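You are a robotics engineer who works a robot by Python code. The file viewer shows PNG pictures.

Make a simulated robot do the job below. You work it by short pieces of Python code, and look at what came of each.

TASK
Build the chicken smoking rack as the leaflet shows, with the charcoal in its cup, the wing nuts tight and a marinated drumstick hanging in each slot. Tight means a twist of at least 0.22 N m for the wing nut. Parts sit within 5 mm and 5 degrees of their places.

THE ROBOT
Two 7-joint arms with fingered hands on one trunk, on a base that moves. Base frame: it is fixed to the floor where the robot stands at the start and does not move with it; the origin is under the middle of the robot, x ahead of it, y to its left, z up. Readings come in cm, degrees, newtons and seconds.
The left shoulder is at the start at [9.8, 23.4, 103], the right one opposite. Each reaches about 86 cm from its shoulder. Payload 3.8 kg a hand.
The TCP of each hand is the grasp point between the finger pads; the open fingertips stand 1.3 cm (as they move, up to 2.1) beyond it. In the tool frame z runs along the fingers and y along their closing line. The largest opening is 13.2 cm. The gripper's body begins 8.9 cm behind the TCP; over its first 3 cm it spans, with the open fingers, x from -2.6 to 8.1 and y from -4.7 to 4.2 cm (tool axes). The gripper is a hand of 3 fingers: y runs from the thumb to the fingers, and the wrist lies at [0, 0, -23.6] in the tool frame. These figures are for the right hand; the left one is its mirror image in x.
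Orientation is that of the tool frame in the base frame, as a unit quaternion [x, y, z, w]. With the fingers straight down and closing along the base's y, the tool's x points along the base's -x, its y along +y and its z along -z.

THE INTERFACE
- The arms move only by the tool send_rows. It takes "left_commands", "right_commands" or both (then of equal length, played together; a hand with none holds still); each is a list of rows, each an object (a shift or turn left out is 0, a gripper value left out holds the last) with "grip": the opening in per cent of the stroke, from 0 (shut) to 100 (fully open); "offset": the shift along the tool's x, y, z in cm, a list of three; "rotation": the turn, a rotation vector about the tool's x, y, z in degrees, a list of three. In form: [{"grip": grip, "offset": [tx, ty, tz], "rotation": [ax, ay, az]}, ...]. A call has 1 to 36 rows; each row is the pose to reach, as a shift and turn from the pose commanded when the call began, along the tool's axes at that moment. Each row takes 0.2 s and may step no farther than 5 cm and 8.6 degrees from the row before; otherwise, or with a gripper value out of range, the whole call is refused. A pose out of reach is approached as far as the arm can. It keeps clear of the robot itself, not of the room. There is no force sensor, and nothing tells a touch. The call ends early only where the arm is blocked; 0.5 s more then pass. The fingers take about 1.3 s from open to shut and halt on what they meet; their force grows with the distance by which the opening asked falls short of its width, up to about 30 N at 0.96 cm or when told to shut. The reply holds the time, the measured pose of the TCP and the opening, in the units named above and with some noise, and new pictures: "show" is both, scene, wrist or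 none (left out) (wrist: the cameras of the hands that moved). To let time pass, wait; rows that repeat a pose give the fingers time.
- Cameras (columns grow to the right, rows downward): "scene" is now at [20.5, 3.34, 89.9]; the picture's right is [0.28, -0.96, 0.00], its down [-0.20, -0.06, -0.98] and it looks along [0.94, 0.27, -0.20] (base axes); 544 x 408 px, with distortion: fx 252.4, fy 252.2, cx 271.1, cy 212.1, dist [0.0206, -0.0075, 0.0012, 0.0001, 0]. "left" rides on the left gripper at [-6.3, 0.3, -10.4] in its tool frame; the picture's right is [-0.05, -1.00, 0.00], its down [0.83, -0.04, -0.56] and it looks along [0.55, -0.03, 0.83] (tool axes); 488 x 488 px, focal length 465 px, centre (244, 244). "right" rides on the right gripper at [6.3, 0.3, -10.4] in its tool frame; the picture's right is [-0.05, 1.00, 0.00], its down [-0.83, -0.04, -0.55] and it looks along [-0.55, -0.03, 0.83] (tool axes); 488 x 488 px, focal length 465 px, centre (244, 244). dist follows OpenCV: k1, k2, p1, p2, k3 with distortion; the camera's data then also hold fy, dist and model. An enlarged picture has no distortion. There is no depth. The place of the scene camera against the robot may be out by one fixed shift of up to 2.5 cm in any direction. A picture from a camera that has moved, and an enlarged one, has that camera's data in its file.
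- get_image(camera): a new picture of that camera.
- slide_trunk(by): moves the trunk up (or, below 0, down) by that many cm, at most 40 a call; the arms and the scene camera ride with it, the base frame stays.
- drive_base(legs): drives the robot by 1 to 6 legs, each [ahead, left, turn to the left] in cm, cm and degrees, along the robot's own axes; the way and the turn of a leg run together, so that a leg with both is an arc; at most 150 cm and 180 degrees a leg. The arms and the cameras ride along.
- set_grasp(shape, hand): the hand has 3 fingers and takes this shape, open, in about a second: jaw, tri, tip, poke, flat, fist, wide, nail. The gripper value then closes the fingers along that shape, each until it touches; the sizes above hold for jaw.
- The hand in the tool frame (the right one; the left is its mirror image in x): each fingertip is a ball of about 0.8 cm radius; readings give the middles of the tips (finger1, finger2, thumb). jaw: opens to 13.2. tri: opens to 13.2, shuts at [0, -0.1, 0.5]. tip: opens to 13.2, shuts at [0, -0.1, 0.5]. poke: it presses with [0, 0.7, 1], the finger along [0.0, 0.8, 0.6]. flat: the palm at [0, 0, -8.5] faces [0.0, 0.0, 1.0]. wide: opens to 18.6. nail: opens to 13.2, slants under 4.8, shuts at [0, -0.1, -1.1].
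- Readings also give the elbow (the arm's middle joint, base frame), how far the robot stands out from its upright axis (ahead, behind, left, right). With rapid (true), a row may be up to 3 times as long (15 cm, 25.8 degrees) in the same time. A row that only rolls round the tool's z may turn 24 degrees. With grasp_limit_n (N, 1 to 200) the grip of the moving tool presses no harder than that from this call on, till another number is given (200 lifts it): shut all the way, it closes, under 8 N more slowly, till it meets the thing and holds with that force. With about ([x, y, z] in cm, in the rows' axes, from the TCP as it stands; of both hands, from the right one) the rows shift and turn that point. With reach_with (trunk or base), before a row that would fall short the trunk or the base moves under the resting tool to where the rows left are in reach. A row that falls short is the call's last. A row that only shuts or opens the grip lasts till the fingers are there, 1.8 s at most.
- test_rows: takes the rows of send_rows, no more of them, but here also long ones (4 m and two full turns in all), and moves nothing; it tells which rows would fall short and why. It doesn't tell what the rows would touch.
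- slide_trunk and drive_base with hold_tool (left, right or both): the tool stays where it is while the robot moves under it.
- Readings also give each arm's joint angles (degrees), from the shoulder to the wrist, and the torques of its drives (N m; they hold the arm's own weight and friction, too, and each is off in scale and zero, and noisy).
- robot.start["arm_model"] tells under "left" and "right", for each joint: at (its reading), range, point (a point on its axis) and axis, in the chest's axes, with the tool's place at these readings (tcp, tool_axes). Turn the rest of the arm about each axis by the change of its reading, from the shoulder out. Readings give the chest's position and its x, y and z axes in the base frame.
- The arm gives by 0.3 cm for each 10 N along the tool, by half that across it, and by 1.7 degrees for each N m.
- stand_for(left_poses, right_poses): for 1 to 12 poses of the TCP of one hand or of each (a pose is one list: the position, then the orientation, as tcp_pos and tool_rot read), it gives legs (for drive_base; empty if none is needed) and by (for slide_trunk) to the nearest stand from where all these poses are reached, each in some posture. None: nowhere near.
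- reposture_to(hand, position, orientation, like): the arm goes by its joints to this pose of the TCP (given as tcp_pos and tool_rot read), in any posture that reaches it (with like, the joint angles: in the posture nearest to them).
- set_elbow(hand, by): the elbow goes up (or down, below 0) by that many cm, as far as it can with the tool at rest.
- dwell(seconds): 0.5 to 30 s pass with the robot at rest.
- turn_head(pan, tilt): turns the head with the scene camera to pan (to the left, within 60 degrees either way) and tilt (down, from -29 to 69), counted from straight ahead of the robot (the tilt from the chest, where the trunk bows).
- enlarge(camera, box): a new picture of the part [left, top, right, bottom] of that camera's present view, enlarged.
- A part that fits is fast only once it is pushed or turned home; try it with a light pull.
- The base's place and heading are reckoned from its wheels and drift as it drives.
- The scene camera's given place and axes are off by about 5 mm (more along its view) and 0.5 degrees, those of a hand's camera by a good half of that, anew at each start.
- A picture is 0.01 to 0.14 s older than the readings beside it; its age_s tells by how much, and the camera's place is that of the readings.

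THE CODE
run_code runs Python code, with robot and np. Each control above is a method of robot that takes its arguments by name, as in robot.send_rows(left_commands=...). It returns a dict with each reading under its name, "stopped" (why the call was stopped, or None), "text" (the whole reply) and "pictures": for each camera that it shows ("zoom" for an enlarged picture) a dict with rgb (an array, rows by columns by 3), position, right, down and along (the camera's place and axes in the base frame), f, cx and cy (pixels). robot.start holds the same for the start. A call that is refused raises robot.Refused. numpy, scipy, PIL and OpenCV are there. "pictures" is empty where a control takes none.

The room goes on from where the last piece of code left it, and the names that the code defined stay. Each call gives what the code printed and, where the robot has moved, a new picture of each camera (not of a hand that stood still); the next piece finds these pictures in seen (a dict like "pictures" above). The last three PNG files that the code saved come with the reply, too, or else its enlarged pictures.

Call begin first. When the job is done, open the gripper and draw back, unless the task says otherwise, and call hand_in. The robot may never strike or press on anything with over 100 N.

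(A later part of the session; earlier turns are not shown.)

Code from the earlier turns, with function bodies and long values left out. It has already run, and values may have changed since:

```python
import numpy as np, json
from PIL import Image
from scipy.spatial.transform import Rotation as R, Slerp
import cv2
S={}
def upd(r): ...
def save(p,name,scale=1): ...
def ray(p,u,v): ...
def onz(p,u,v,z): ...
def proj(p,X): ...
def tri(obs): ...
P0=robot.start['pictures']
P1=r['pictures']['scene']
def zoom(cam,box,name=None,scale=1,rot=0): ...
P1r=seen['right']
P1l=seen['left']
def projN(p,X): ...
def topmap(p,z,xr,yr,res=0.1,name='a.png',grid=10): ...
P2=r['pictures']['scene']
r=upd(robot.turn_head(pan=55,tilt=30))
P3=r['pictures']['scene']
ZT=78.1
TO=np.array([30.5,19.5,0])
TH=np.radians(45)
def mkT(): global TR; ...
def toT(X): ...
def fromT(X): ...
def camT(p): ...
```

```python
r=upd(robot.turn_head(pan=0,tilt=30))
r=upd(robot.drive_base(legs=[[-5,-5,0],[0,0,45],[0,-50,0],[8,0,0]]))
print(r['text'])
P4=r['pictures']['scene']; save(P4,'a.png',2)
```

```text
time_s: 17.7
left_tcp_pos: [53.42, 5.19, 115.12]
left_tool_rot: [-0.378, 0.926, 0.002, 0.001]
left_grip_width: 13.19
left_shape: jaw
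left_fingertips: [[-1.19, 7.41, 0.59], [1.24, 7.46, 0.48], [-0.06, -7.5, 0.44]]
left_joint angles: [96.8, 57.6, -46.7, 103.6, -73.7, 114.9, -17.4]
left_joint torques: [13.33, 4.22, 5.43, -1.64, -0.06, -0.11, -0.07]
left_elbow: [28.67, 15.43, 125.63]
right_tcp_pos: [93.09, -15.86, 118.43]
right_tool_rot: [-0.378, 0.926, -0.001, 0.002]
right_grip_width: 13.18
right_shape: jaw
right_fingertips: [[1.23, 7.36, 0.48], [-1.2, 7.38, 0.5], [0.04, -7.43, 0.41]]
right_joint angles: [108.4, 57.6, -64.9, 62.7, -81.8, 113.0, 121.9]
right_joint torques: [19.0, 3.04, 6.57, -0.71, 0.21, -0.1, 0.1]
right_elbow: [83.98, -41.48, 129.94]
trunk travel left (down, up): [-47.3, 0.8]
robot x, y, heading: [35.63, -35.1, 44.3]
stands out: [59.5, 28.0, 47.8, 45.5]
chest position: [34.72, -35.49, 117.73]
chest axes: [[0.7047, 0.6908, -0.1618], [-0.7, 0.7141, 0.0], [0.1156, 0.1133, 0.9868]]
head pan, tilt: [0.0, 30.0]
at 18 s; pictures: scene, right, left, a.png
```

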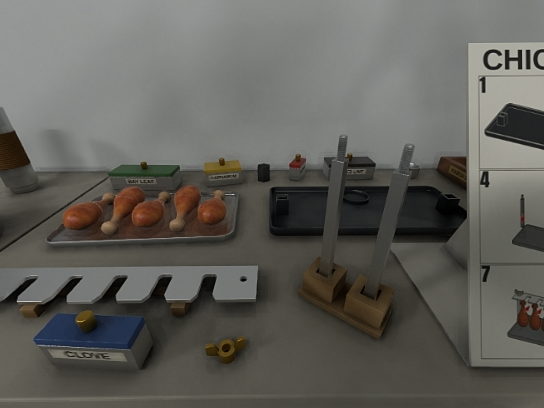

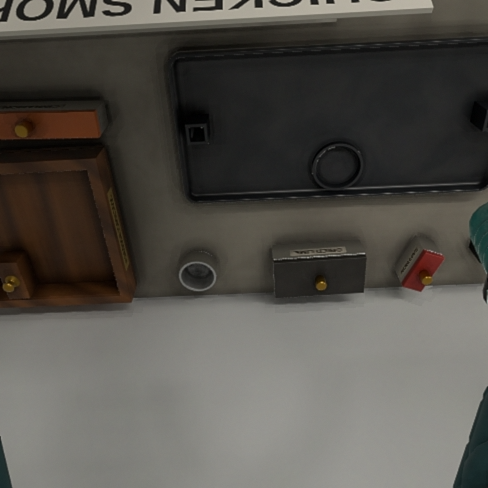

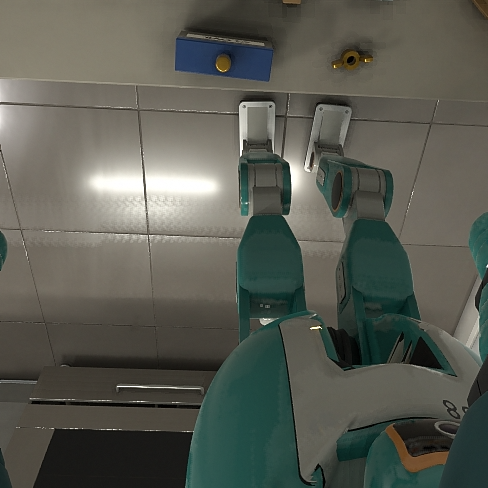

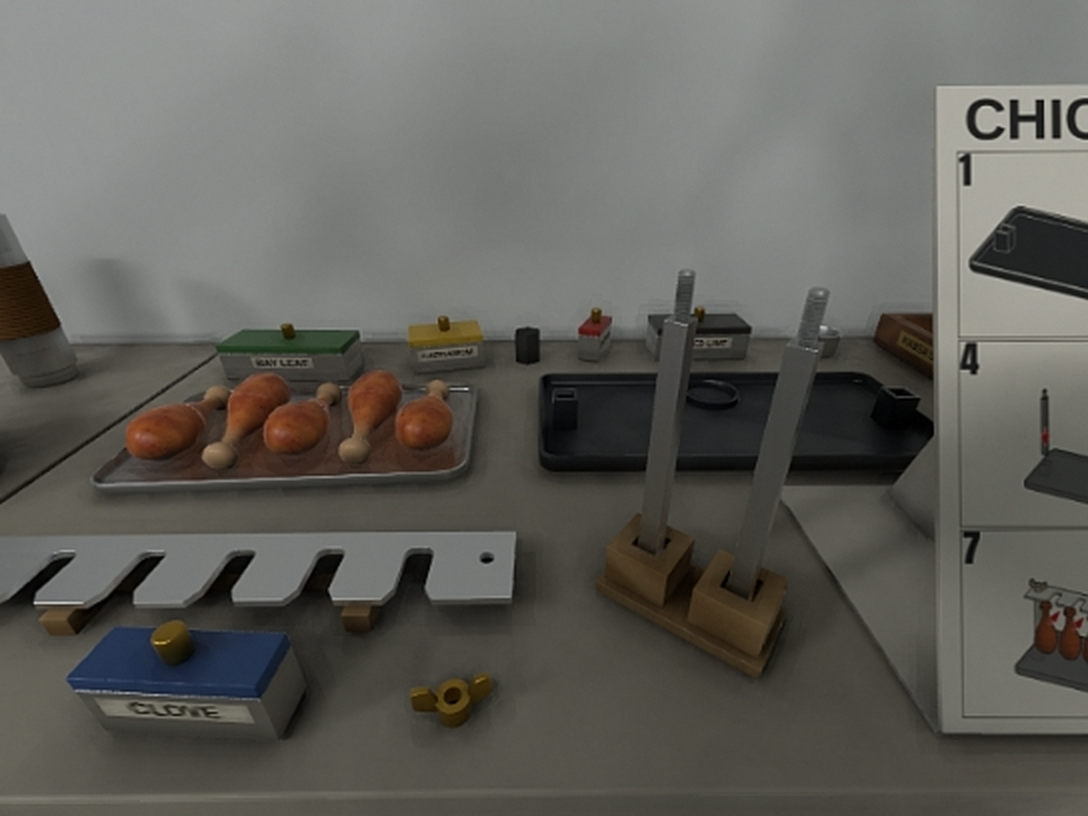

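```python
def pose(h):
    return toT(S[h+'_tcp_pos']), TR.T@R.from_quat(S[h+'_tool_rot']).as_matrix()
def Rz(a): return R.from_euler('z',a,degrees=True).as_matrix()
def Ry(a): return R.from_euler('y',a,degrees=True).as_matrix()
def Rx(a): return R.from_euler('x',a,degrees=True).as_matrix()
D0=np.diag([-1.,1,-1])
def down(yaw=0,tilt=0,head=0):
    # tool down, spun by yaw; then leaned by tilt so that the fingers point toward heading 'head'
    return Rz(head)@Ry(-tilt)@Rz(-head)@Rz(yaw)@D0
CMD={}
def mkrows(h,wps,step=4.,rstep=8.,grip=None,start=None):
    p0,R0=start if start is not None else pose(h)
    rows=[];pa,Ra=p0,R0
    for w in wps:
        pb=np.array(w[0],float) if w[0] is not None else pa; Rb=w[1] if w[1] is not None else Ra
        st=w[2] if len(w)>2 else step
        rv=R.from_matrix(Ra.T@Rb).as_rotvec()
        n=int(max(1,np.ceil(np.linalg.norm(pb-pa)/st),np.ceil(np.degrees(np.linalg.norm(rv))/rstep)))
        for i in range(1,n+1):
            p=pa+(pb-pa)*i/n; Rm=Ra@R.from_rotvec(rv*i/n).as_matrix()
            rows.append((p,Rm))
        pa,Ra=pb,Rb
    return rows
def rel(rows,p0,R0,grip=None):
    out=[]
    for p,Rm in rows:
        d={'offset':[float(x) for x in R0.T@(p-p0)],'rotation':[float(x) for x in np.degrees(R.from_matrix(R0.T@Rm).as_rotvec())]}
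        if grip is not None: d['grip']=float(grip)
        out.append(d)
    return out
def st(h):
    p,Rm=pose(h); print(h,'T pos',p,'z',Rm[:,2],'y',Rm[:,1],'w',S[h+'_grip_width'],'q',S[h+'_joint angles'],'elb',toT(S[h+'_elbow']).round(0))
def move(h,wps,step=4.,rstep=8.,grip=None,track=False,quiet=False,**kw):
    start=CMD[h] if (track and h in CMD) else pose(h)
    rows=mkrows(h,wps,step,rstep,start=start)
    cur=start
    while rows:
        n=0
        while n<min(36,len(rows)) and np.degrees(R.from_matrix(cur[1].T@rows[n][1]).magnitude())<170: n+=1
        ch,rows=rows[:n],rows[n:]
        r=upd(robot.send_rows(**{h+'_commands':rel(ch,*cur,grip=grip)},**kw))
        cur=ch[-1]; CMD[h]=cur
        p,Rm=pose(h)
        e=np.linalg.norm(p-cur[0]); ea=np.degrees(R.from_matrix(Rm.T@cur[1]).magnitude())
        if r['stopped'] or e>1.0 or ea>4:
            print('!! off by',p-cur[0],round(ea,1)); print([l for l in r['text'].split('\n') if ':' not in l or 'short' in l or 'stop' in l])
            CMD.pop(h,None); break
    if not quiet: st(h)
    return r
def test(h,wps):
    p0,R0=pose(h)
    rows=mkrows(h,wps,step=15,rstep=30)
    r=robot.test_rows(**{h+'_commands':rel(rows,p0,R0)})
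    print(r['text']); return r
def pic(cam):
    return camT(robot.get_image(camera=cam)['pictures'][cam])
def zoomT(cam,box,name=None,scale=2,rot=0):
    return camT(zoom(cam,box,name,scale,rot))
A_r=camT(seen['right']);A_l=camT(seen['left']);A_s=camT(P4)
st('left');st('right'); print(toT([*S['robot x, y, heading'][:2],0]))
test('right',[([5,-85,120],down(0))])
test('left',[([5,-25,115],down(0)),(None,down(-90)),(None,down(-179))])
test('left',[([5,-25,115],down(0)),(None,down(90)),(None,down(179))])
```

```text
left T pos [  6.09 -26.33 115.12] z [ 0.  0. -1.] y [0.01 1.   0.  ] w 13.19 q [96.8, 57.6, -46.7, 103.6, -73.7, 114.9, -17.4] elb [ -4.  -2. 126.]
right T pos [ 19.25 -69.26 118.43] z [ 0. -0. -1.] y [ 0.01  1.   -0.  ] w 13.18 q [108.4, 57.6, -64.9, 62.7, -81.8, 113.0, 121.9] elb [ -5. -81. 130.]
[-34.98 -42.24   0.  ]
every row is in reach
right fingertips at the last pose, as now bent (base frame): [[88.2, -32.6, 119.5], [89.9, -30.9, 119.5], [99.6, -42.3, 119.6]]
left hand would fall short: row 7 (row 7: joint 6, 7 at its end (1 is at the shoulder); short by 0.2 cm and 23.0 degrees; another posture of the arm reaches the last pose; with reach_with the robot looks for a place from which the rows are in reach)
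left fingertips at the last pose, as now bent (base frame): [[56.3, -0.6, 114.5], [58.0, 1.1, 114.5], [46.4, 10.6, 114.6]]
every row is in reach
left fingertips at the last pose, as now bent (base frame): [[56.1, -0.8, 114.5], [57.8, 0.9, 114.5], [46.6, 10.8, 114.6]]
at 18 s; pictures: scene
```

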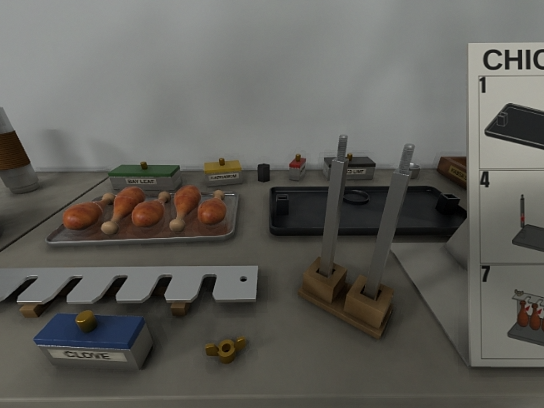

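```python
move('left',[([2,-24,115],down(90)),([2,-22,115],down(179))])
move('right',[([22,-72,118],down(-75))])
B_l=pic('left');B_r=pic('right')
save(B_l,'a.png',2);save(B_r,'b.png',2)
```

```text
left T pos [  2.04 -22.03 115.07] z [-0. -0. -1.] y [-0.01 -1.    0.  ] w 13.19 q [121.2, 77.0, -82.3, 114.4, -59.2, 94.3, 153.3] elb [-13.   4. 135.]
right T pos [ 21.92 -72.01 118.  ] z [-0. -0. -1.] y [ 0.97  0.26 -0.  ] w 13.18 q [138.7, 49.2, -140.4, 51.3, -32.2, 89.2, 172.7] elb [ -8. -75. 140.]
at 26 s; pictures: scene, right, left, a.png, b.png
```

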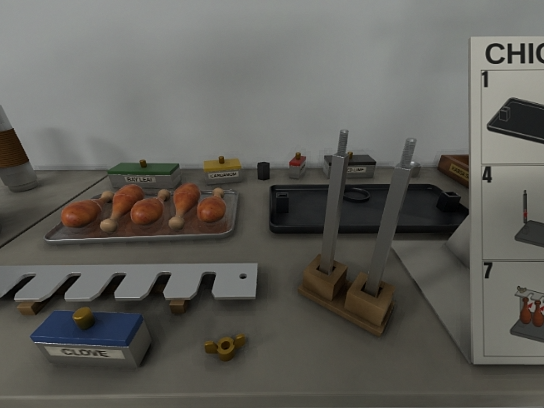

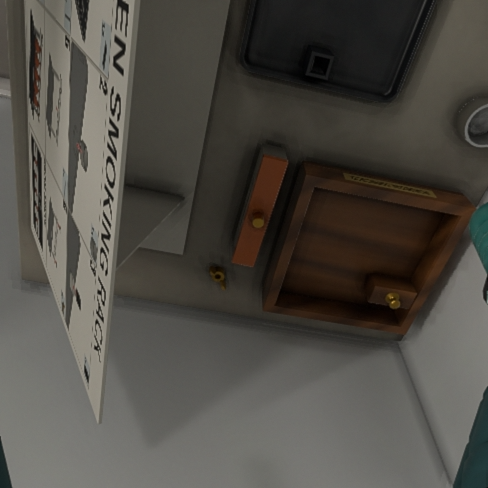

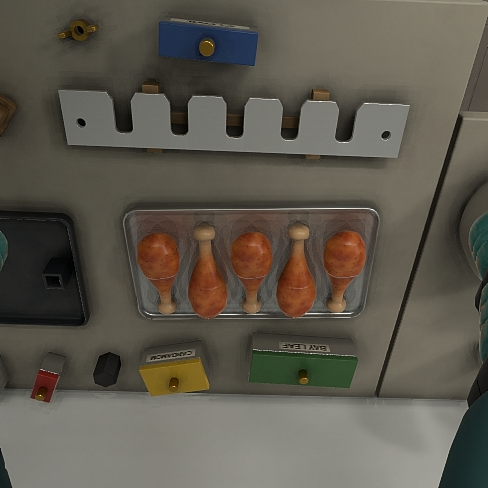

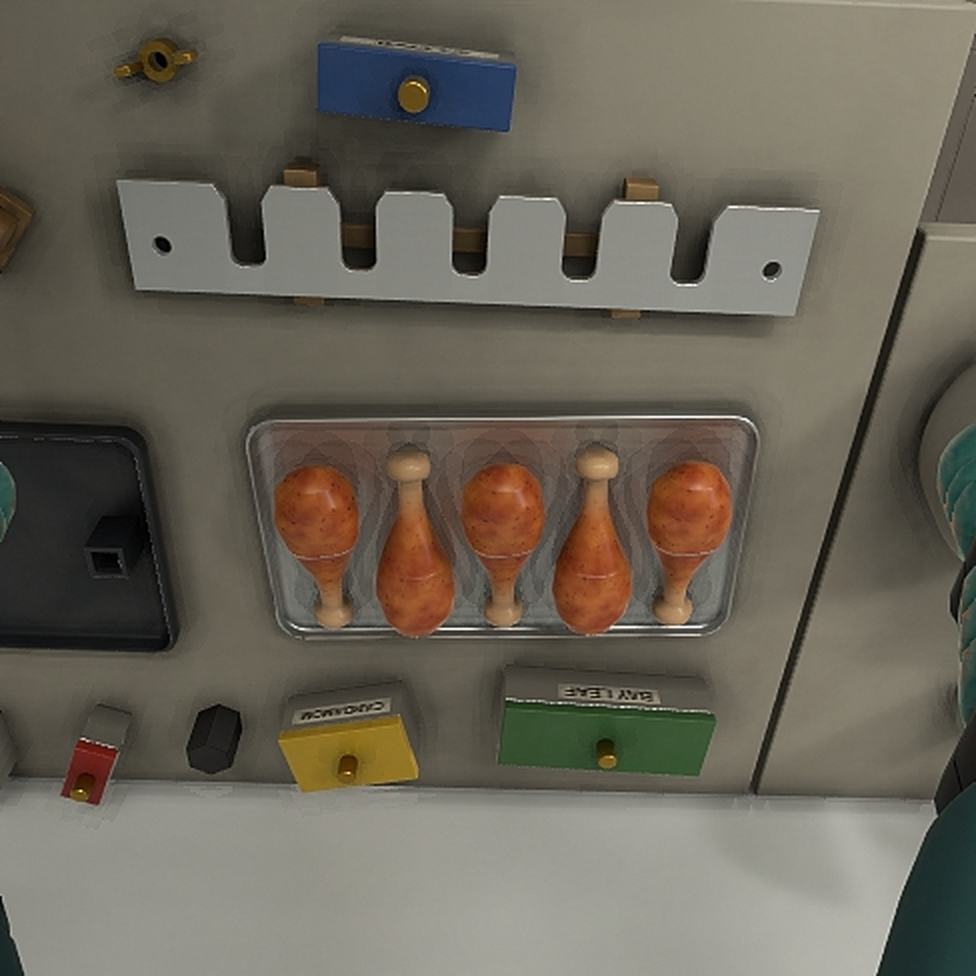

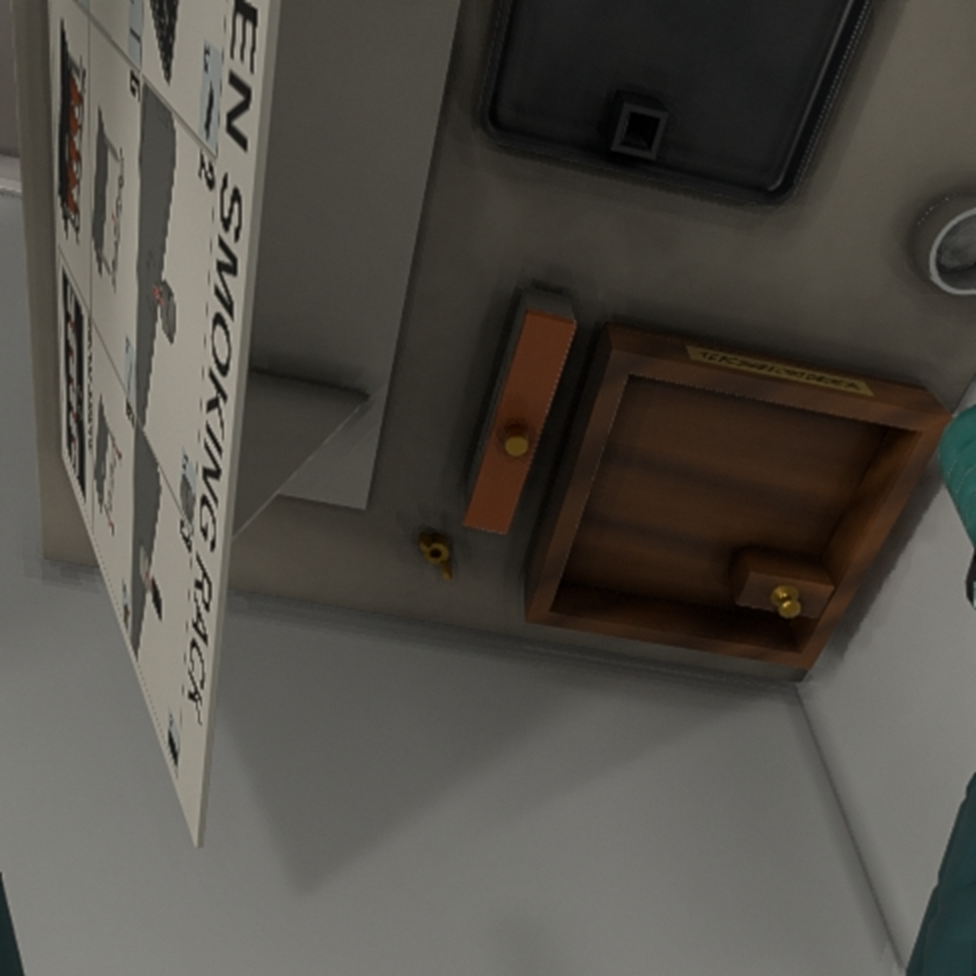

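```python
print('nut1',tri([(B_l,79,30.5),(A_l,352,59),(A_s,226,347)]))
print('bar hole R',tri([(B_l,81,122.5),(A_s,243.5,279)]))
print('socket R top',tri([(B_r,320,66),(A_r,197,132)]))
print('kabsa knob',tri([(B_r,393,301),(A_r,10,286)]))
print('orange knob',tri([(B_r,258,222),(A_r,21,129)]))
print('kabsa corner',tri([(B_r,305,165),(A_r,104,148)]))
print('nut2',onz(B_r,217.5,276,79.2))
print('corner',onz(B_r,401,341,ZT),onz(B_r,23,280,ZT))
topmap(B_r,ZT,(-5,65),(-125,-60),0.08,'a.png',5)
topmap(B_l,ZT,(-5,65),(-60,10),0.08,'b.png',5)
topmap(A_r,ZT,(10,65),(-110,-40),0.08,'c.png',5)
```

```text
nut1 (array([  3.34, -37.31,  78.92]), [0.4, 0.53, 0.3])
bar hole R (array([ 12.35, -38.6 ,  79.37]), [0.09, 0.09])
socket R top (array([ 30.17, -74.96,  81.24]), [0.16, 0.16])
kabsa knob (array([ 47.12, -99.77,  84.06]), [0.35, 0.35])
orange knob (array([ 28.  , -92.42,  83.19]), [0.21, 0.21])
kabsa corner (array([ 32.09, -85.97,  79.35]), [0.07, 0.07])
nut2 [  25.18 -103.84   79.2 ]
corner [  54.68 -111.06   78.1 ] [  -0.72 -111.     78.1 ]
at 26 s; pictures: a.png, b.png, c.png
```

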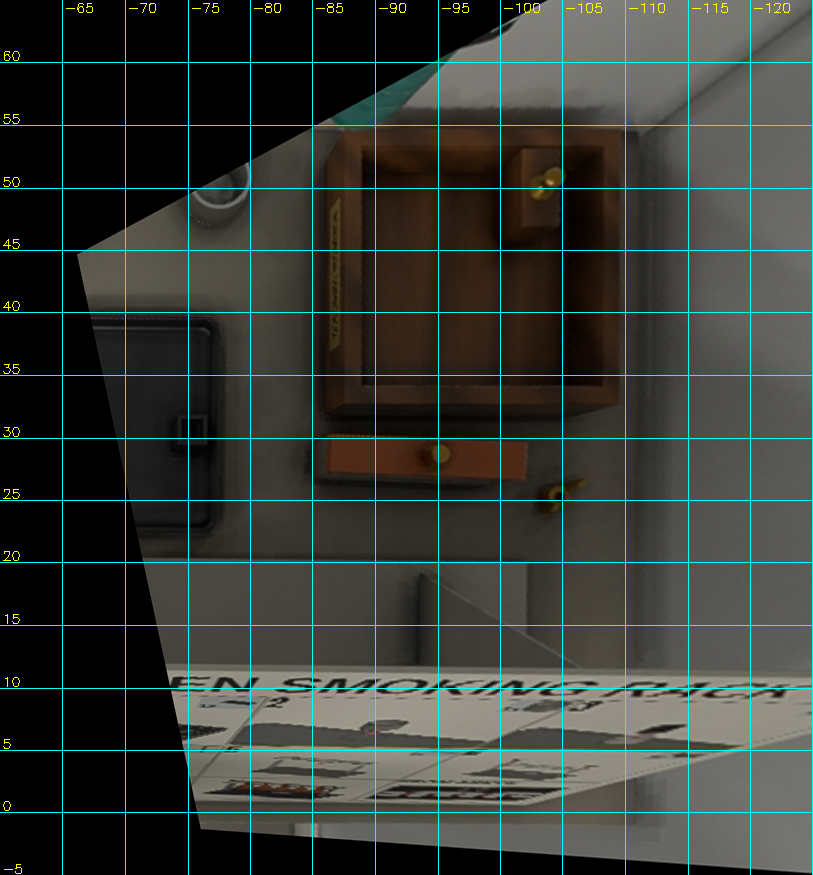

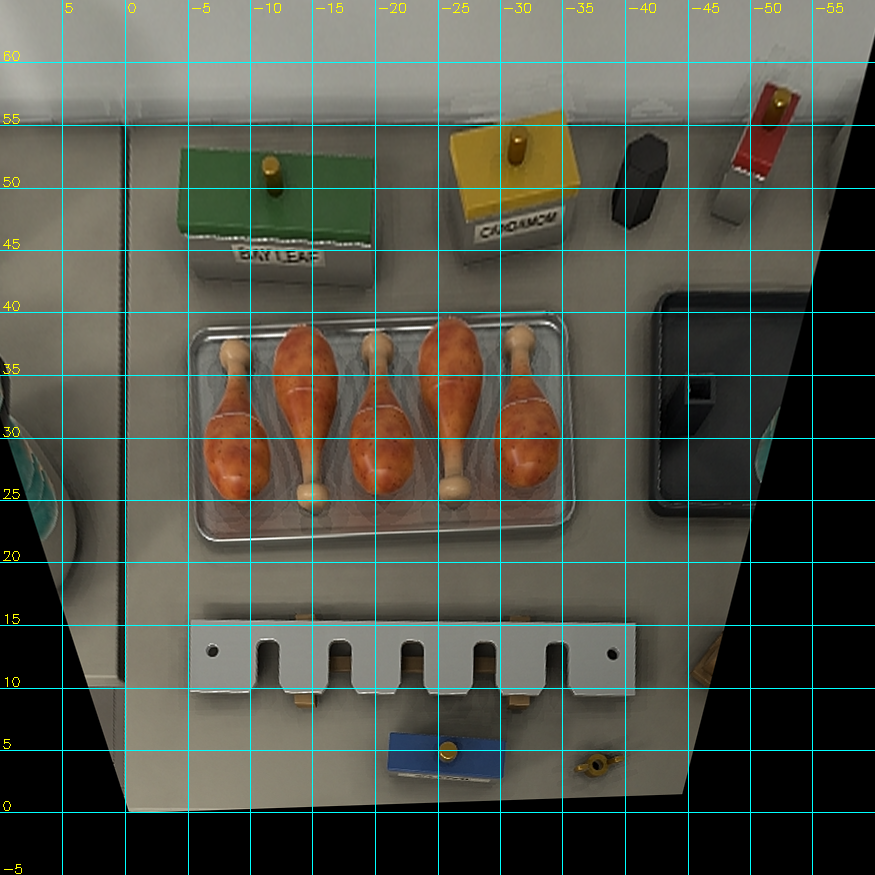

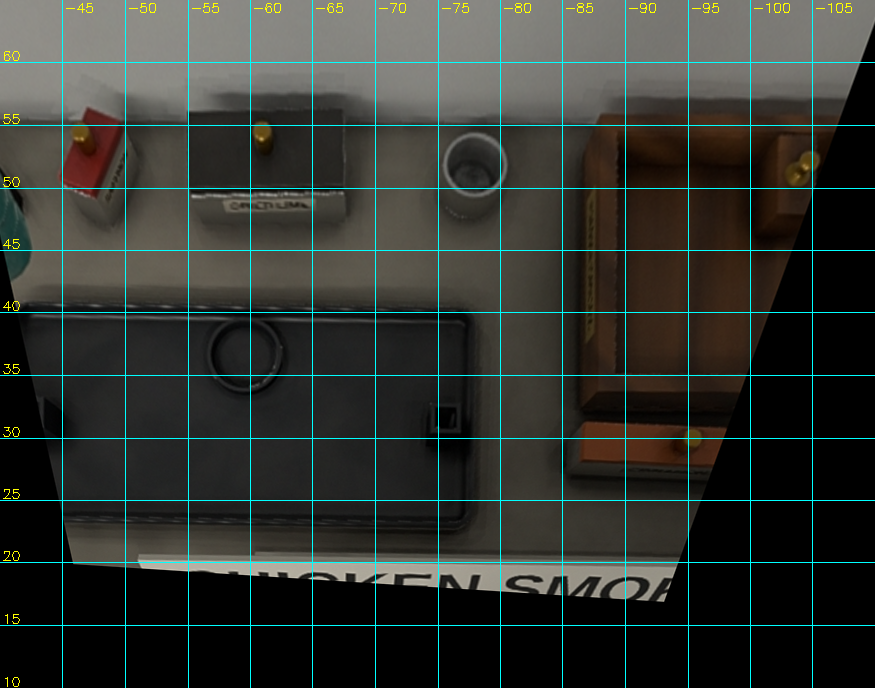

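```python
move('right',[([15,-72,120],down(0))])
move('left',[([8,-22,115],down(90)),([12,-22,112],down(-10,25,180))])
C1=pic('left')
move('left',[([10,-42,112],down(0,25,180))])
C2=pic('left')
save(C1,'a.png',2);save(C2,'b.png',2)
```

```text
right T pos [ 15.06 -71.93 120.06] z [ 0.  0. -1.] y [-0.  1.  0.] w 13.18 q [142.3, 66.5, -121.4, 74.5, -49.7, 92.6, 113.8] elb [-13. -82. 141.]
left T pos [ 12.1  -21.9  112.08] z [-0.42 -0.   -0.91] y [ 0.16  0.98 -0.07] w 13.19 q [115.3, 52.9, -92.7, 66.3, -51.1, 111.5, -60.7] elb [ -4.  -6. 132.]
left T pos [ 10.02 -42.12 111.82] z [-0.42 -0.   -0.91] y [-0.  1. -0.] w 13.19 q [121.0, 27.0, -93.4, 53.0, -41.9, 106.3, -37.7] elb [ -1. -21. 132.]
at 36 s; pictures: scene, right, left, a.png, b.png
```

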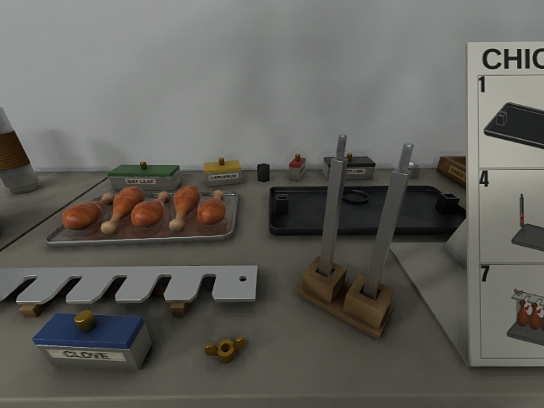

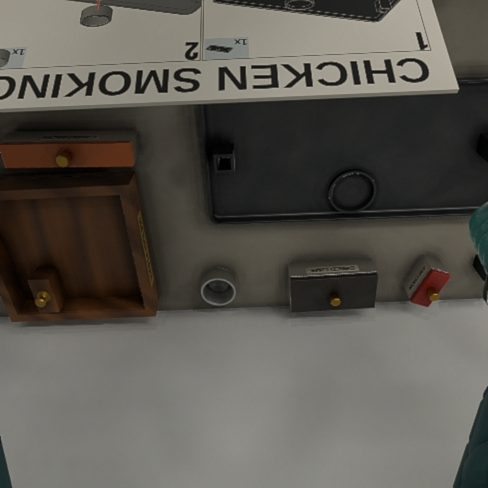

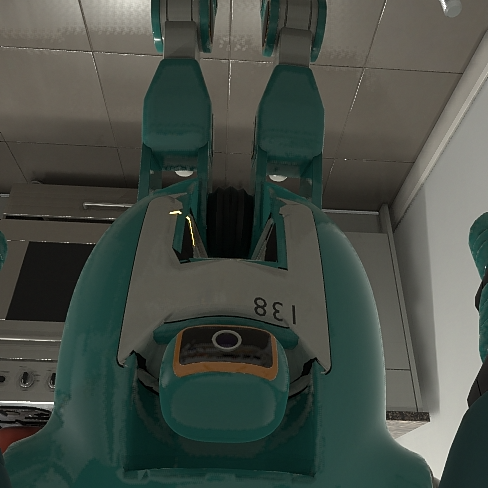

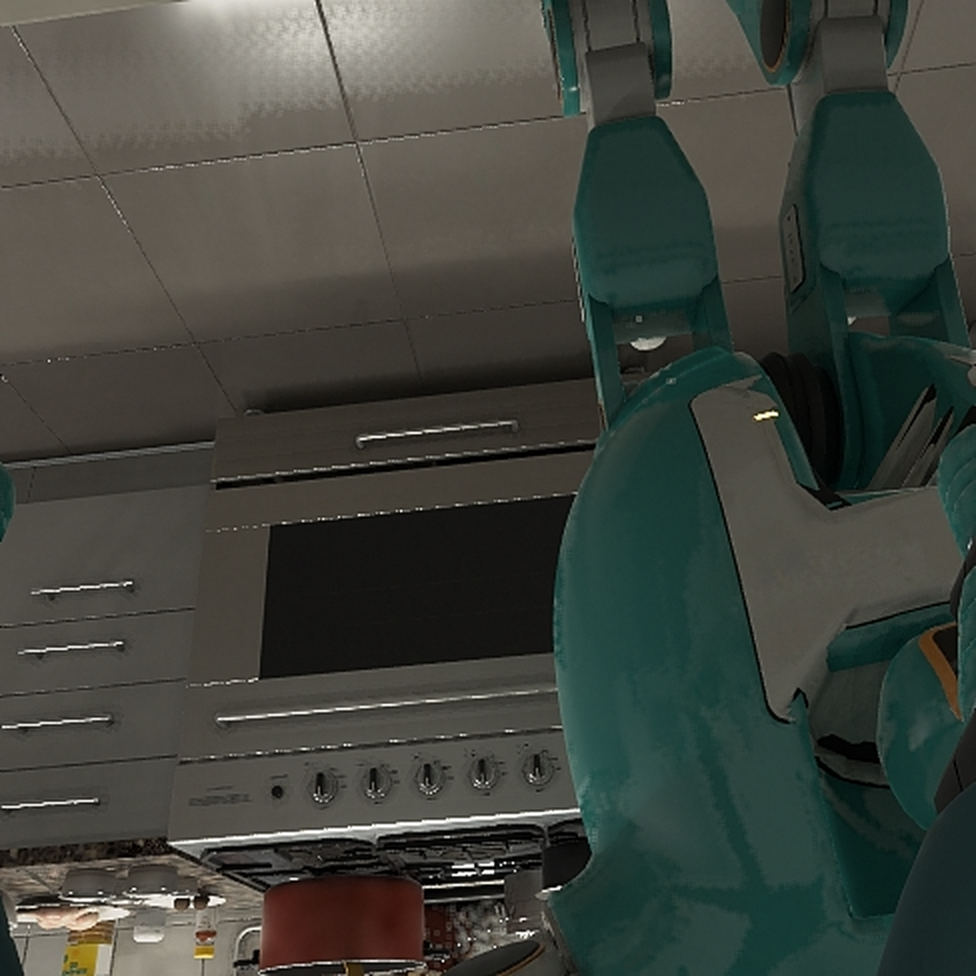

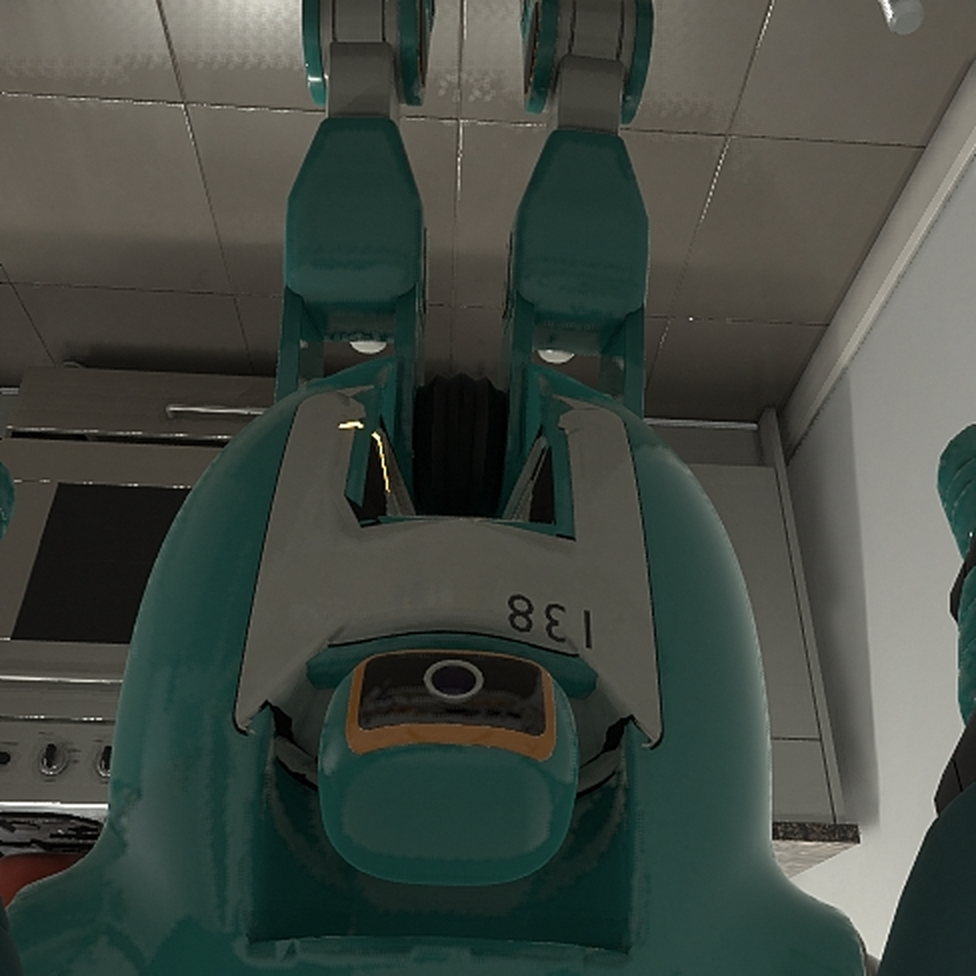

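```python
print('panel bottom',tri([(C1,692/2,402/2),(C2,300/2,402/2)]))
print('panel top',tri([(C1,778/2,722/2),(C2,240/2,733/2)]))
print('orange',tri([(C1,919/2,640/2),(C2,352/2,675/2)]))
print('panel inner',tri([(C1,828/2,510/2),(C2,362/2,525/2)]))
print('thigh front',tri([(C1,590/2,132/2),(C2,325/2,122/2)]))
print('knee',tri([(C1,588/2,52/2),(C2,330/2,44/2)]))
print('base',toT([*S['robot x, y, heading'][:2],0]), 'cam',camT(seen['scene'])['position'],S['stands out'])
AM=robot.start['arm_model']
def fk(h,q,chest=None):
    m=AM[h]; pts=np.array(m['point'],float); ax=np.array(m['axis'],float); tcp=np.array(m['tcp'],float); Rt=np.array(m['tool_axes'],float).T
    Rm=np.eye(3); t=np.zeros(3); P=[];A=[]
    for i in range(7):
        P.append(Rm@pts[i]+t); A.append(Rm@ax[i])
        Ri=R.from_rotvec(ax[i]/np.linalg.norm(ax[i])*np.radians(q[i]-m['at'][i])).as_matrix()
        t=t+Rm@(pts[i]-Ri@pts[i]); Rm=Rm@Ri
    cp,cR=chest if chest is not None else chestT()
    return cR@(Rm@tcp+t)+cp, cR@Rm@Rt, np.array(P)@cR.T+cp, np.array(A)@cR.T
def chestT():
    return toT(S['chest position']), TR.T@np.array(S['chest axes']).T
for h in('left','right'):
    p,Rm,P,A=fk(h,S[h+'_joint angles']); print(p,pose(h)[0],P[3],toT(S[h+'_elbow']),np.degrees(R.from_matrix(Rm.T@pose(h)[1]).magnitude())); print(P)
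```

```text
panel bottom (array([-25.69, -31.97,  84.97]), [0.11, 0.11])
panel top (array([-22.57, -32.31, 106.19]), [0.1, 0.1])
orange (array([-17.16, -37.74, 104.95]), [0.3, 0.3])
panel inner (array([-21.66, -36.97,  95.57]), [0.06, 0.06])
thigh front (array([-31.24, -29.13,  51.55]), [0.14, 0.14])
knee (array([-26.73, -29.5 ,  47.29]), [0.26, 0.26])
base [-34.96 -42.24   0.  ] cam [-12.57 -42.17 104.18] [61.1, 28.0, 30.1, 47.6]
[ 10.07 -42.17 111.98] [ 10.02 -42.12 111.82] [ -1.36 -21.27 131.75] [ -1.32 -21.21 131.87] 0.0723255134454909
[[-33.71 -24.53 117.43]
 [-31.44 -18.57 120.06]
 [-22.52 -18.53 123.82]
 [ -1.36 -21.27 131.75]
 [  6.79 -26.79 133.25]
 [ 20.   -42.13 133.43]
 [ 17.69 -42.14 128.44]]
[ 15.04 -72.05 120.13] [ 15.05 -71.99 120.05] [-13.09 -81.87 140.64] [-13.05 -81.97 140.81] 0.16220973041040498
[[-34.06 -59.3  117.43]
 [-32.28 -65.15 120.63]
 [-27.24 -70.69 126.75]
 [-13.09 -81.87 140.64]
 [ -3.54 -80.18 142.94]
 [ 15.01 -72.11 143.76]
 [ 15.02 -72.1  138.26]]
at 36 s; pictures: none, as the robot has not moved
```

```python
CAMN={'right':(np.array([6.3,0.3,-10.4]),np.array([-0.55,-0.03,0.83])),'left':(np.array([-6.3,0.3,-10.4]),np.array([0.55,-0.03,0.83]))}
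def lookpose(h,pt,dist,Rm):
    c,a=CAMN[h]; a=a/np.linalg.norm(a)
    return np.array(pt,float)-Rm@(c+a*dist),Rm
def rawshot(h):
    r=upd(robot.get_image(camera=h)); p=camT(r['pictures'][h]); p['tool']=pose(h); return p
r=robot.get_image(camera='left'); print(r.keys()); print(r['text'])
move('left',[([8,-25,110],down(0))])
VL=[]
for yaw,tilt,head,d in [(0,0,0,38),(40,10,-140,34),(80,15,-100,38),(120,0,0,34),(150,10,150,40),(178,0,0,36),(178,15,180,32),(130,20,-90,38),(90,0,0,40)]:
    p,Rm=lookpose('left',[12,-22,79],d,down(yaw,tilt,head))
    print(p)
    if p[2]<97: continue
    move('left',[(p,Rm)]); upd(robot.dwell(seconds=0.5)); VL.append(rawshot('left'))
def sheet(ps,name,cols=3,s=1):
    ims=[cv2.resize(p['rgb'] if isinstance(p,dict) else p,None,fx=s,fy=s,interpolation=cv2.INTER_AREA if s<1 else cv2.INTER_CUBIC) for p in ps]
    H=max(i.shape[0] for i in ims);W=max(i.shape[1] for i in ims)
    rows=(len(ims)+cols-1)//cols; out=np.zeros((H*rows,W*cols,3),np.uint8)
    for k,i in enumerate(ims): out[(k//cols)*H:(k//cols)*H+i.shape[0],(k%cols)*W:(k%cols)*W+i.shape[1]]=i
    Image.fromarray(out).save(name)
sheet(VL,'a.png')
```

```text
dict_keys(['stopped', 'text', 'taken', 'pictures'])
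taken
left T pos [  7.98 -25.12 110.17] z [ 0. -0. -1.] y [ 0.  1. -0.] w 13.19 q [126.0, 67.1, -98.5, 105.7, -61.2, 82.5, -31.2] elb [-10.  -1. 136.]
[ 26.68 -21.16 100.26]
left T pos [ 26.5  -20.92 100.31] z [-0.  0. -1.] y [-0.  1.  0.] w 13.19 q [108.1, 44.3, -100.0, 52.6, -65.0, 82.6, -62.7] elb [ -1. -10. 126.]
[ 23.33 -11.55  94.49]
[14.59 -2.47 95.74]
[  5.14 -11.56  96.93]
[  1.53 -17.   104.32]
left T pos [  1.71 -17.07 104.2 ] z [-0.15  0.09 -0.98] y [-0.5  -0.86 -0.  ] w 13.19 q [136.5, 73.5, -124.0, 116.9, -58.4, 75.5, 111.8] elb [-14.   1. 138.]
[ -1.6  -22.31  98.6 ]
left T pos [ -1.92 -22.28  98.81] z [-0.  0. -1.] y [-0.03 -1.   -0.  ] w 13.19 q [133.2, 71.4, -124.2, 132.6, -72.7, 57.5, 159.6] elb [-13.   1. 138.]
[  5.21 -22.27  97.66]
left T pos [  5.49 -22.38  97.56] z [-0.26 -0.   -0.96] y [-0.04 -1.    0.01] w 13.19 q [120.8, 60.3, -118.5, 102.2, -52.8, 70.7, 134.4] elb [ -7.  -3. 134.]
[ 1.92 -4.67 95.32]
[ 11.1   -6.21 101.93]
left T pos [ 10.88  -6.13 101.78] z [ 0.  0. -1.] y [-1.  0.  0.] w 13.19 q [118.0, 84.3, -111.8, 99.6, -68.9, 75.6, 31.7] elb [-16.   7. 132.]
at 51 s; pictures: scene, left, a.png
```

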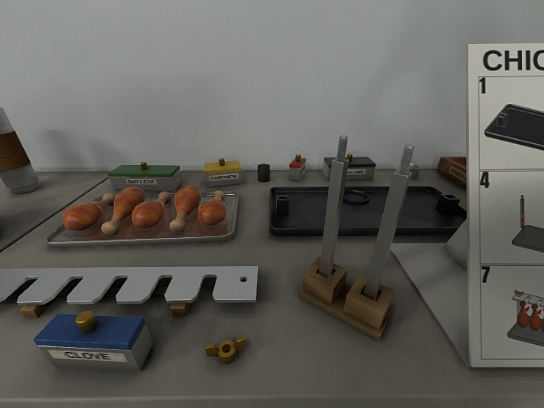

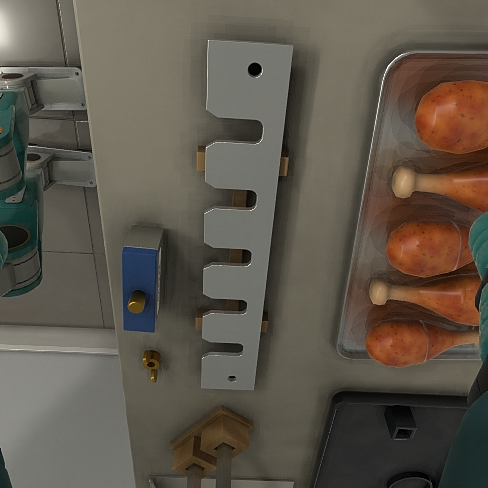

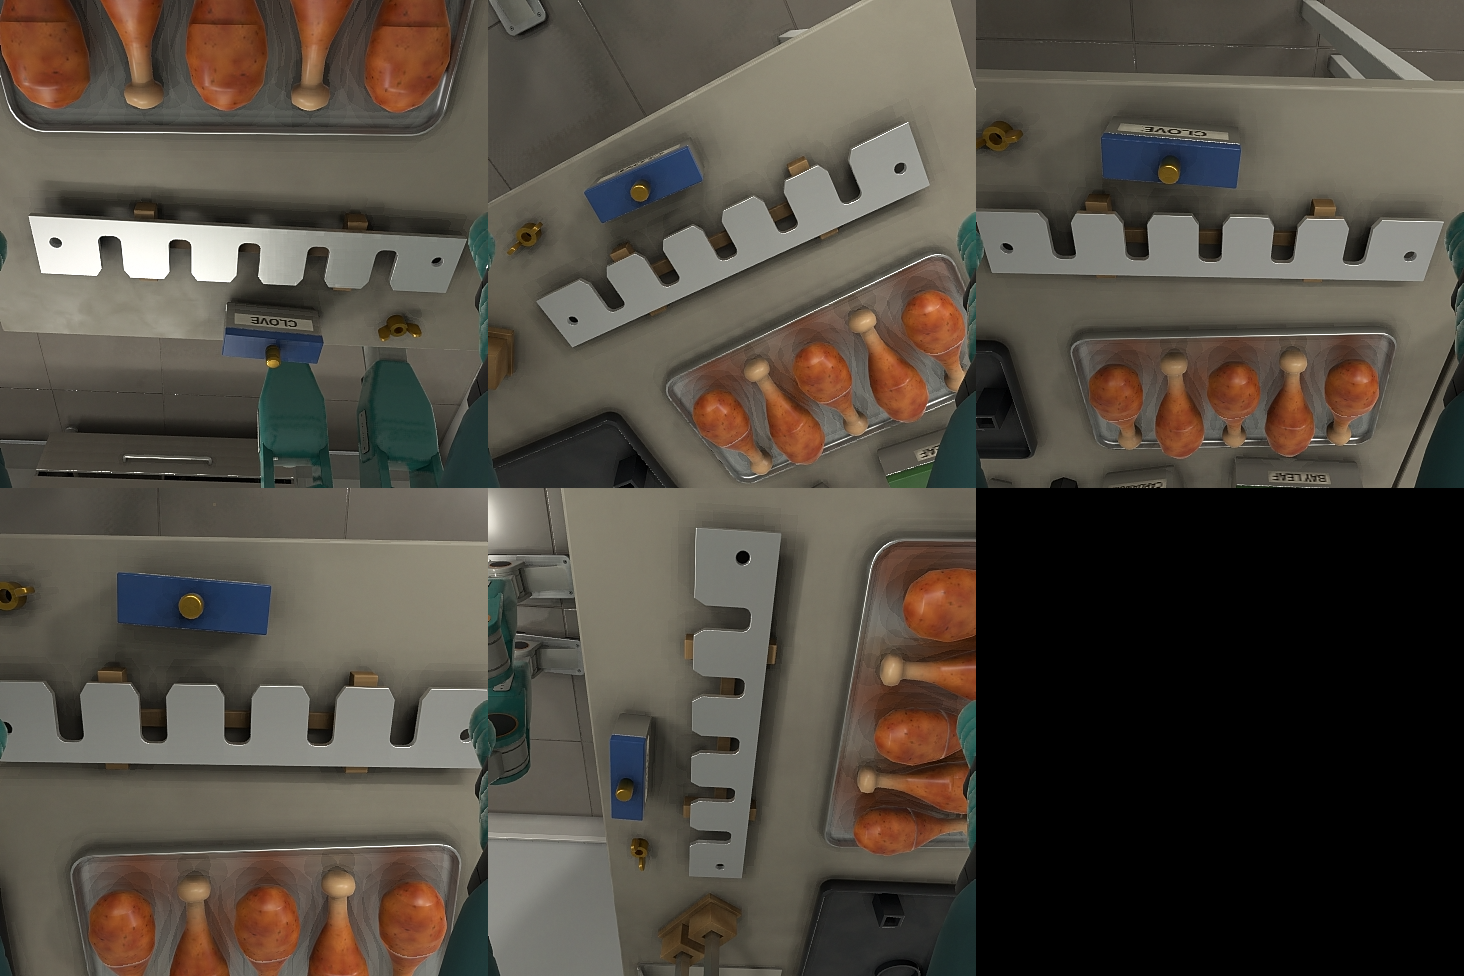

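```python
B_l['tool']=None
for pt,yaw,tilt,head,d in [([12,-14,79],45,0,0,31),([12,-12,79],120,-15,-60,24),([12,-30,79],0,-15,180,27),([12,-25,79],-30,0,0,42)]:
    p,Rm=lookpose('left',pt,d,down(yaw,tilt,head))
    print(p)
    if p[2]<90: continue
    move('left',[(p,Rm)]); upd(robot.dwell(seconds=0.5)); VL.append(rawshot('left'))
move('left',[([5,0,112],down(60)),([0,10,112],down(90))])
VR=[]
move('right',[([10,-50,118],down(0)),([5,-30,112],down(0))])
for pt,yaw,tilt,head,d in [([12,-25,79],0,0,0,38),([12,-25,79],0,15,0,33),([12,-25,79],45,0,0,44),([12,-22,79],90,0,0,46),([12,-25,79],135,0,0,44),([12,-27,79],175,0,0,38),([12,-28,79],-30,0,0,35)]:
    p,Rm=lookpose('right',pt,d,down(yaw,tilt,head))
    print(p,toT(S['right_tcp_pos']))
```

```text
[19.2  -5.9  94.43]
left T pos [19.29 -5.91 94.57] z [-0.  0. -1.] y [-0.71  0.71  0.  ] w 13.19 q [105.0, 69.4, -108.2, 77.4, -67.4, 70.5, -22.2] elb [ -8.   3. 127.]
[ 9.52 -8.55 90.07]
left T pos [ 9.52 -8.45 89.97] z [-0.13  0.23 -0.96] y [-0.86 -0.5  -0.01] w 13.19 q [111.4, 66.4, -122.0, 99.3, -76.6, 68.9, 76.0] elb [ -7.   1. 129.]
[ 17.18 -29.49  92.91]
left T pos [ 17.21 -29.49  93.09] z [ 0.26 -0.01 -0.97] y [-0.    1.   -0.01] w 13.19 q [112.8, 51.2, -109.5, 101.1, -89.5, 55.3, -16.7] elb [ -3.  -7. 129.]
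[ 27.11 -32.61 103.59]
left T pos [ 27.09 -32.48 103.59] z [-0.  0. -1.] y [0.5  0.87 0.  ] w 13.19 q [111.6, 27.4, -96.2, 37.1, -64.8, 89.1, -89.0] elb [  0. -20. 127.]
left T pos [ -0.02   9.82 112.05] z [ 0.  0. -1.] y [-1. -0. -0.] w 13.19 q [127.7, 111.9, -105.2, 98.0, -73.2, 101.0, 10.7] elb [-29.  13. 129.]
right T pos [  4.99 -30.03 112.05] z [ 0. -0. -1.] y [ 0.  1. -0.] w 13.18 q [143.8, 18.4, -108.8, 72.8, -35.4, 74.8, 155.1] elb [ -9. -56. 141.]
[ -2.68 -24.16 100.26] [  4.99 -30.03 112.05]
[ -3.94 -24.31  92.43] [  4.99 -30.03 112.05]
[ -1.45 -37.   105.26] [  4.99 -30.03 112.05]
[ 10.91 -41.1  106.93] [  4.99 -30.03 112.05]
[ 24.   -38.45 105.26] [  4.99 -30.03 112.05]
[ 26.55 -29.12 100.26] [  4.99 -30.03 112.05]
[  1.1  -20.83  97.76] [  4.99 -30.03 112.05]
at 69 s; pictures: scene, right, left
```

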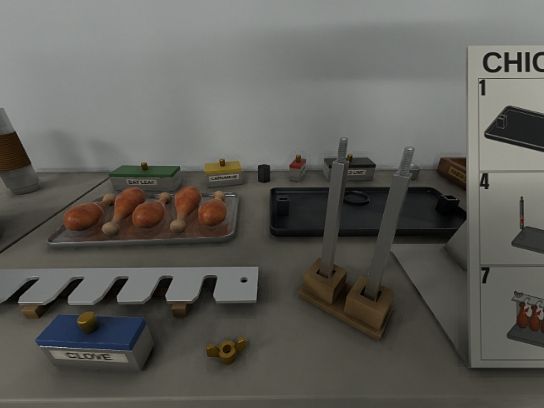

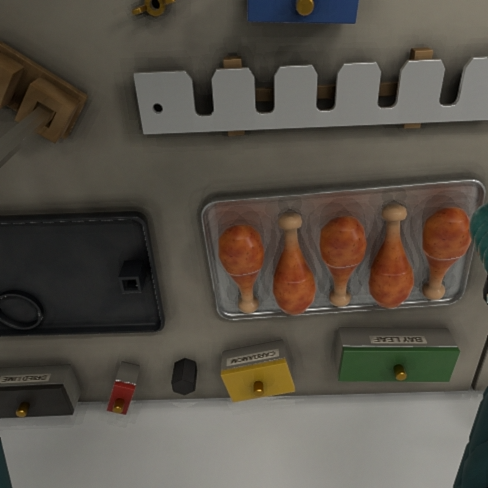

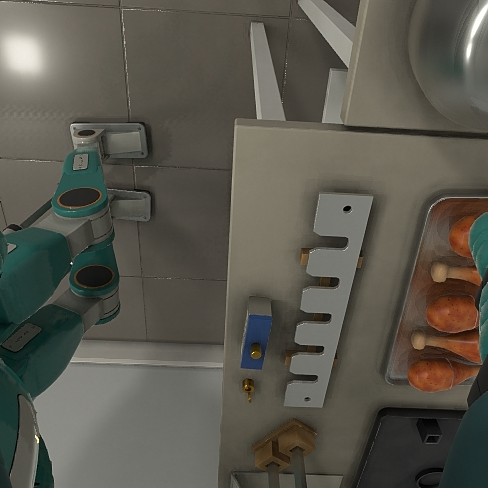

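```python
upd(robot.dwell(seconds=0.5)); VL.append(rawshot('left')); VR.append(rawshot('right'))
for pt,yaw,tilt,head,d in [([12,-25,79],0,0,0,38),([12,-29,79],10,-10,0,27),([12,-25,79],45,0,0,44),([12,-22,79],90,0,0,46),([12,-15,79],90,0,0,30),([12,-23,79],135,0,0,40),([12,-27,79],175,0,0,38),([12,-30,79],175,15,0,28)]:
    p,Rm=lookpose('right',pt,d,down(yaw,tilt,head))
    print(p)
    move('right',[(p,Rm)]); upd(robot.dwell(seconds=0.5)); VR.append(rawshot('right'))
move('right',[([12,-32,112],down(120)),([8,-40,115],down(60))])
sheet(VR,'a.png'); sheet(VL[5:],'b.png')
```

```text
[ -2.68 -24.16 100.26]
right T pos [ -2.75 -24.05 100.09] z [ 0.  0. -1.] y [-0.  1.  0.] w 13.18 q [146.3, 5.1, -112.7, 82.3, -33.0, 55.7, 166.2] elb [-11. -49. 139.]
[  5.66 -29.99  92.4 ]
right T pos [  5.6  -30.04  92.59] z [-0.18 -0.   -0.98] y [-0.17  0.98  0.03] w 13.18 q [125.0, 8.2, -116.2, 67.9, -36.4, 64.0, 140.4] elb [ -3. -53. 130.]
[ -1.45 -37.   105.26]
right T pos [ -1.38 -37.13 104.89] z [ 0.    0.01 -1.  ] y [-0.71  0.71  0.  ] w 13.18 q [143.0, 31.5, -108.8, 105.3, -46.7, 58.7, 124.5] elb [ -8. -63. 142.]
[ 10.91 -41.1  106.93]
right T pos [ 10.8  -41.15 107.13] z [-0.01 -0.   -1.  ] y [-1.   -0.01  0.01] w 13.18 q [128.7, 34.8, -101.4, 82.8, -54.6, 76.6, 64.0] elb [ -4. -67. 136.]
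[ 11.4  -25.26  93.6 ]
right T pos [ 11.47 -25.29  93.73] z [-0. -0. -1.] y [-1. -0.  0.] w 13.18 q [117.5, -0.1, -103.4, 47.3, -56.9, 73.6, 63.2] elb [ -4. -50. 124.]
[ 22.52 -34.8  101.93]
!! off by [-0.76  0.38 -0.6 ] 2.2
['right hand out of reach, approached as far as the arm can: row 6 (row 6: the arm is stretched; short by 0.8 cm and 2.0 degrees)']
right T pos [ 21.76 -34.42 101.33] z [-0.  0. -1.] y [-0.73 -0.68  0.  ] w 13.18 q [114.3, -1.8, -97.9, 11.9, -60.2, 91.8, -7.5] elb [ -4. -50. 123.]
[ 26.55 -29.12 100.26]
!! off by [-4.84 -5.12  1.12] 41.1
['right hand out of reach, approached as far as the arm can: row 1 (row 1: the arm is stretched; short by 1.1 cm and 6.0 degrees)']
right T pos [ 21.71 -34.24 101.38] z [ 0.  0. -1.] y [-0.72 -0.69 -0.  ] w 13.18 q [114.3, -1.9, -97.9, 12.0, -60.2, 91.6, -8.3] elb [ -4. -50. 123.]
[ 17.42 -31.34  93.84]
right T pos [ 17.72 -31.24  93.8 ] z [ 0.26 -0.   -0.97] y [-0.08 -1.   -0.02] w 13.18 q [117.0, 12.5, -104.1, 65.9, -76.8, 63.0, -10.8] elb [ -1. -56. 127.]
right T pos [  7.99 -40.04 115.13] z [-0.    0.01 -1.  ] y [-0.86  0.5   0.01] w 13.18 q [142.1, 35.3, -106.6, 81.7, -42.1, 79.6, 91.4] elb [ -8. -65. 142.]
at 88 s; pictures: scene, right, a.png, b.png
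```

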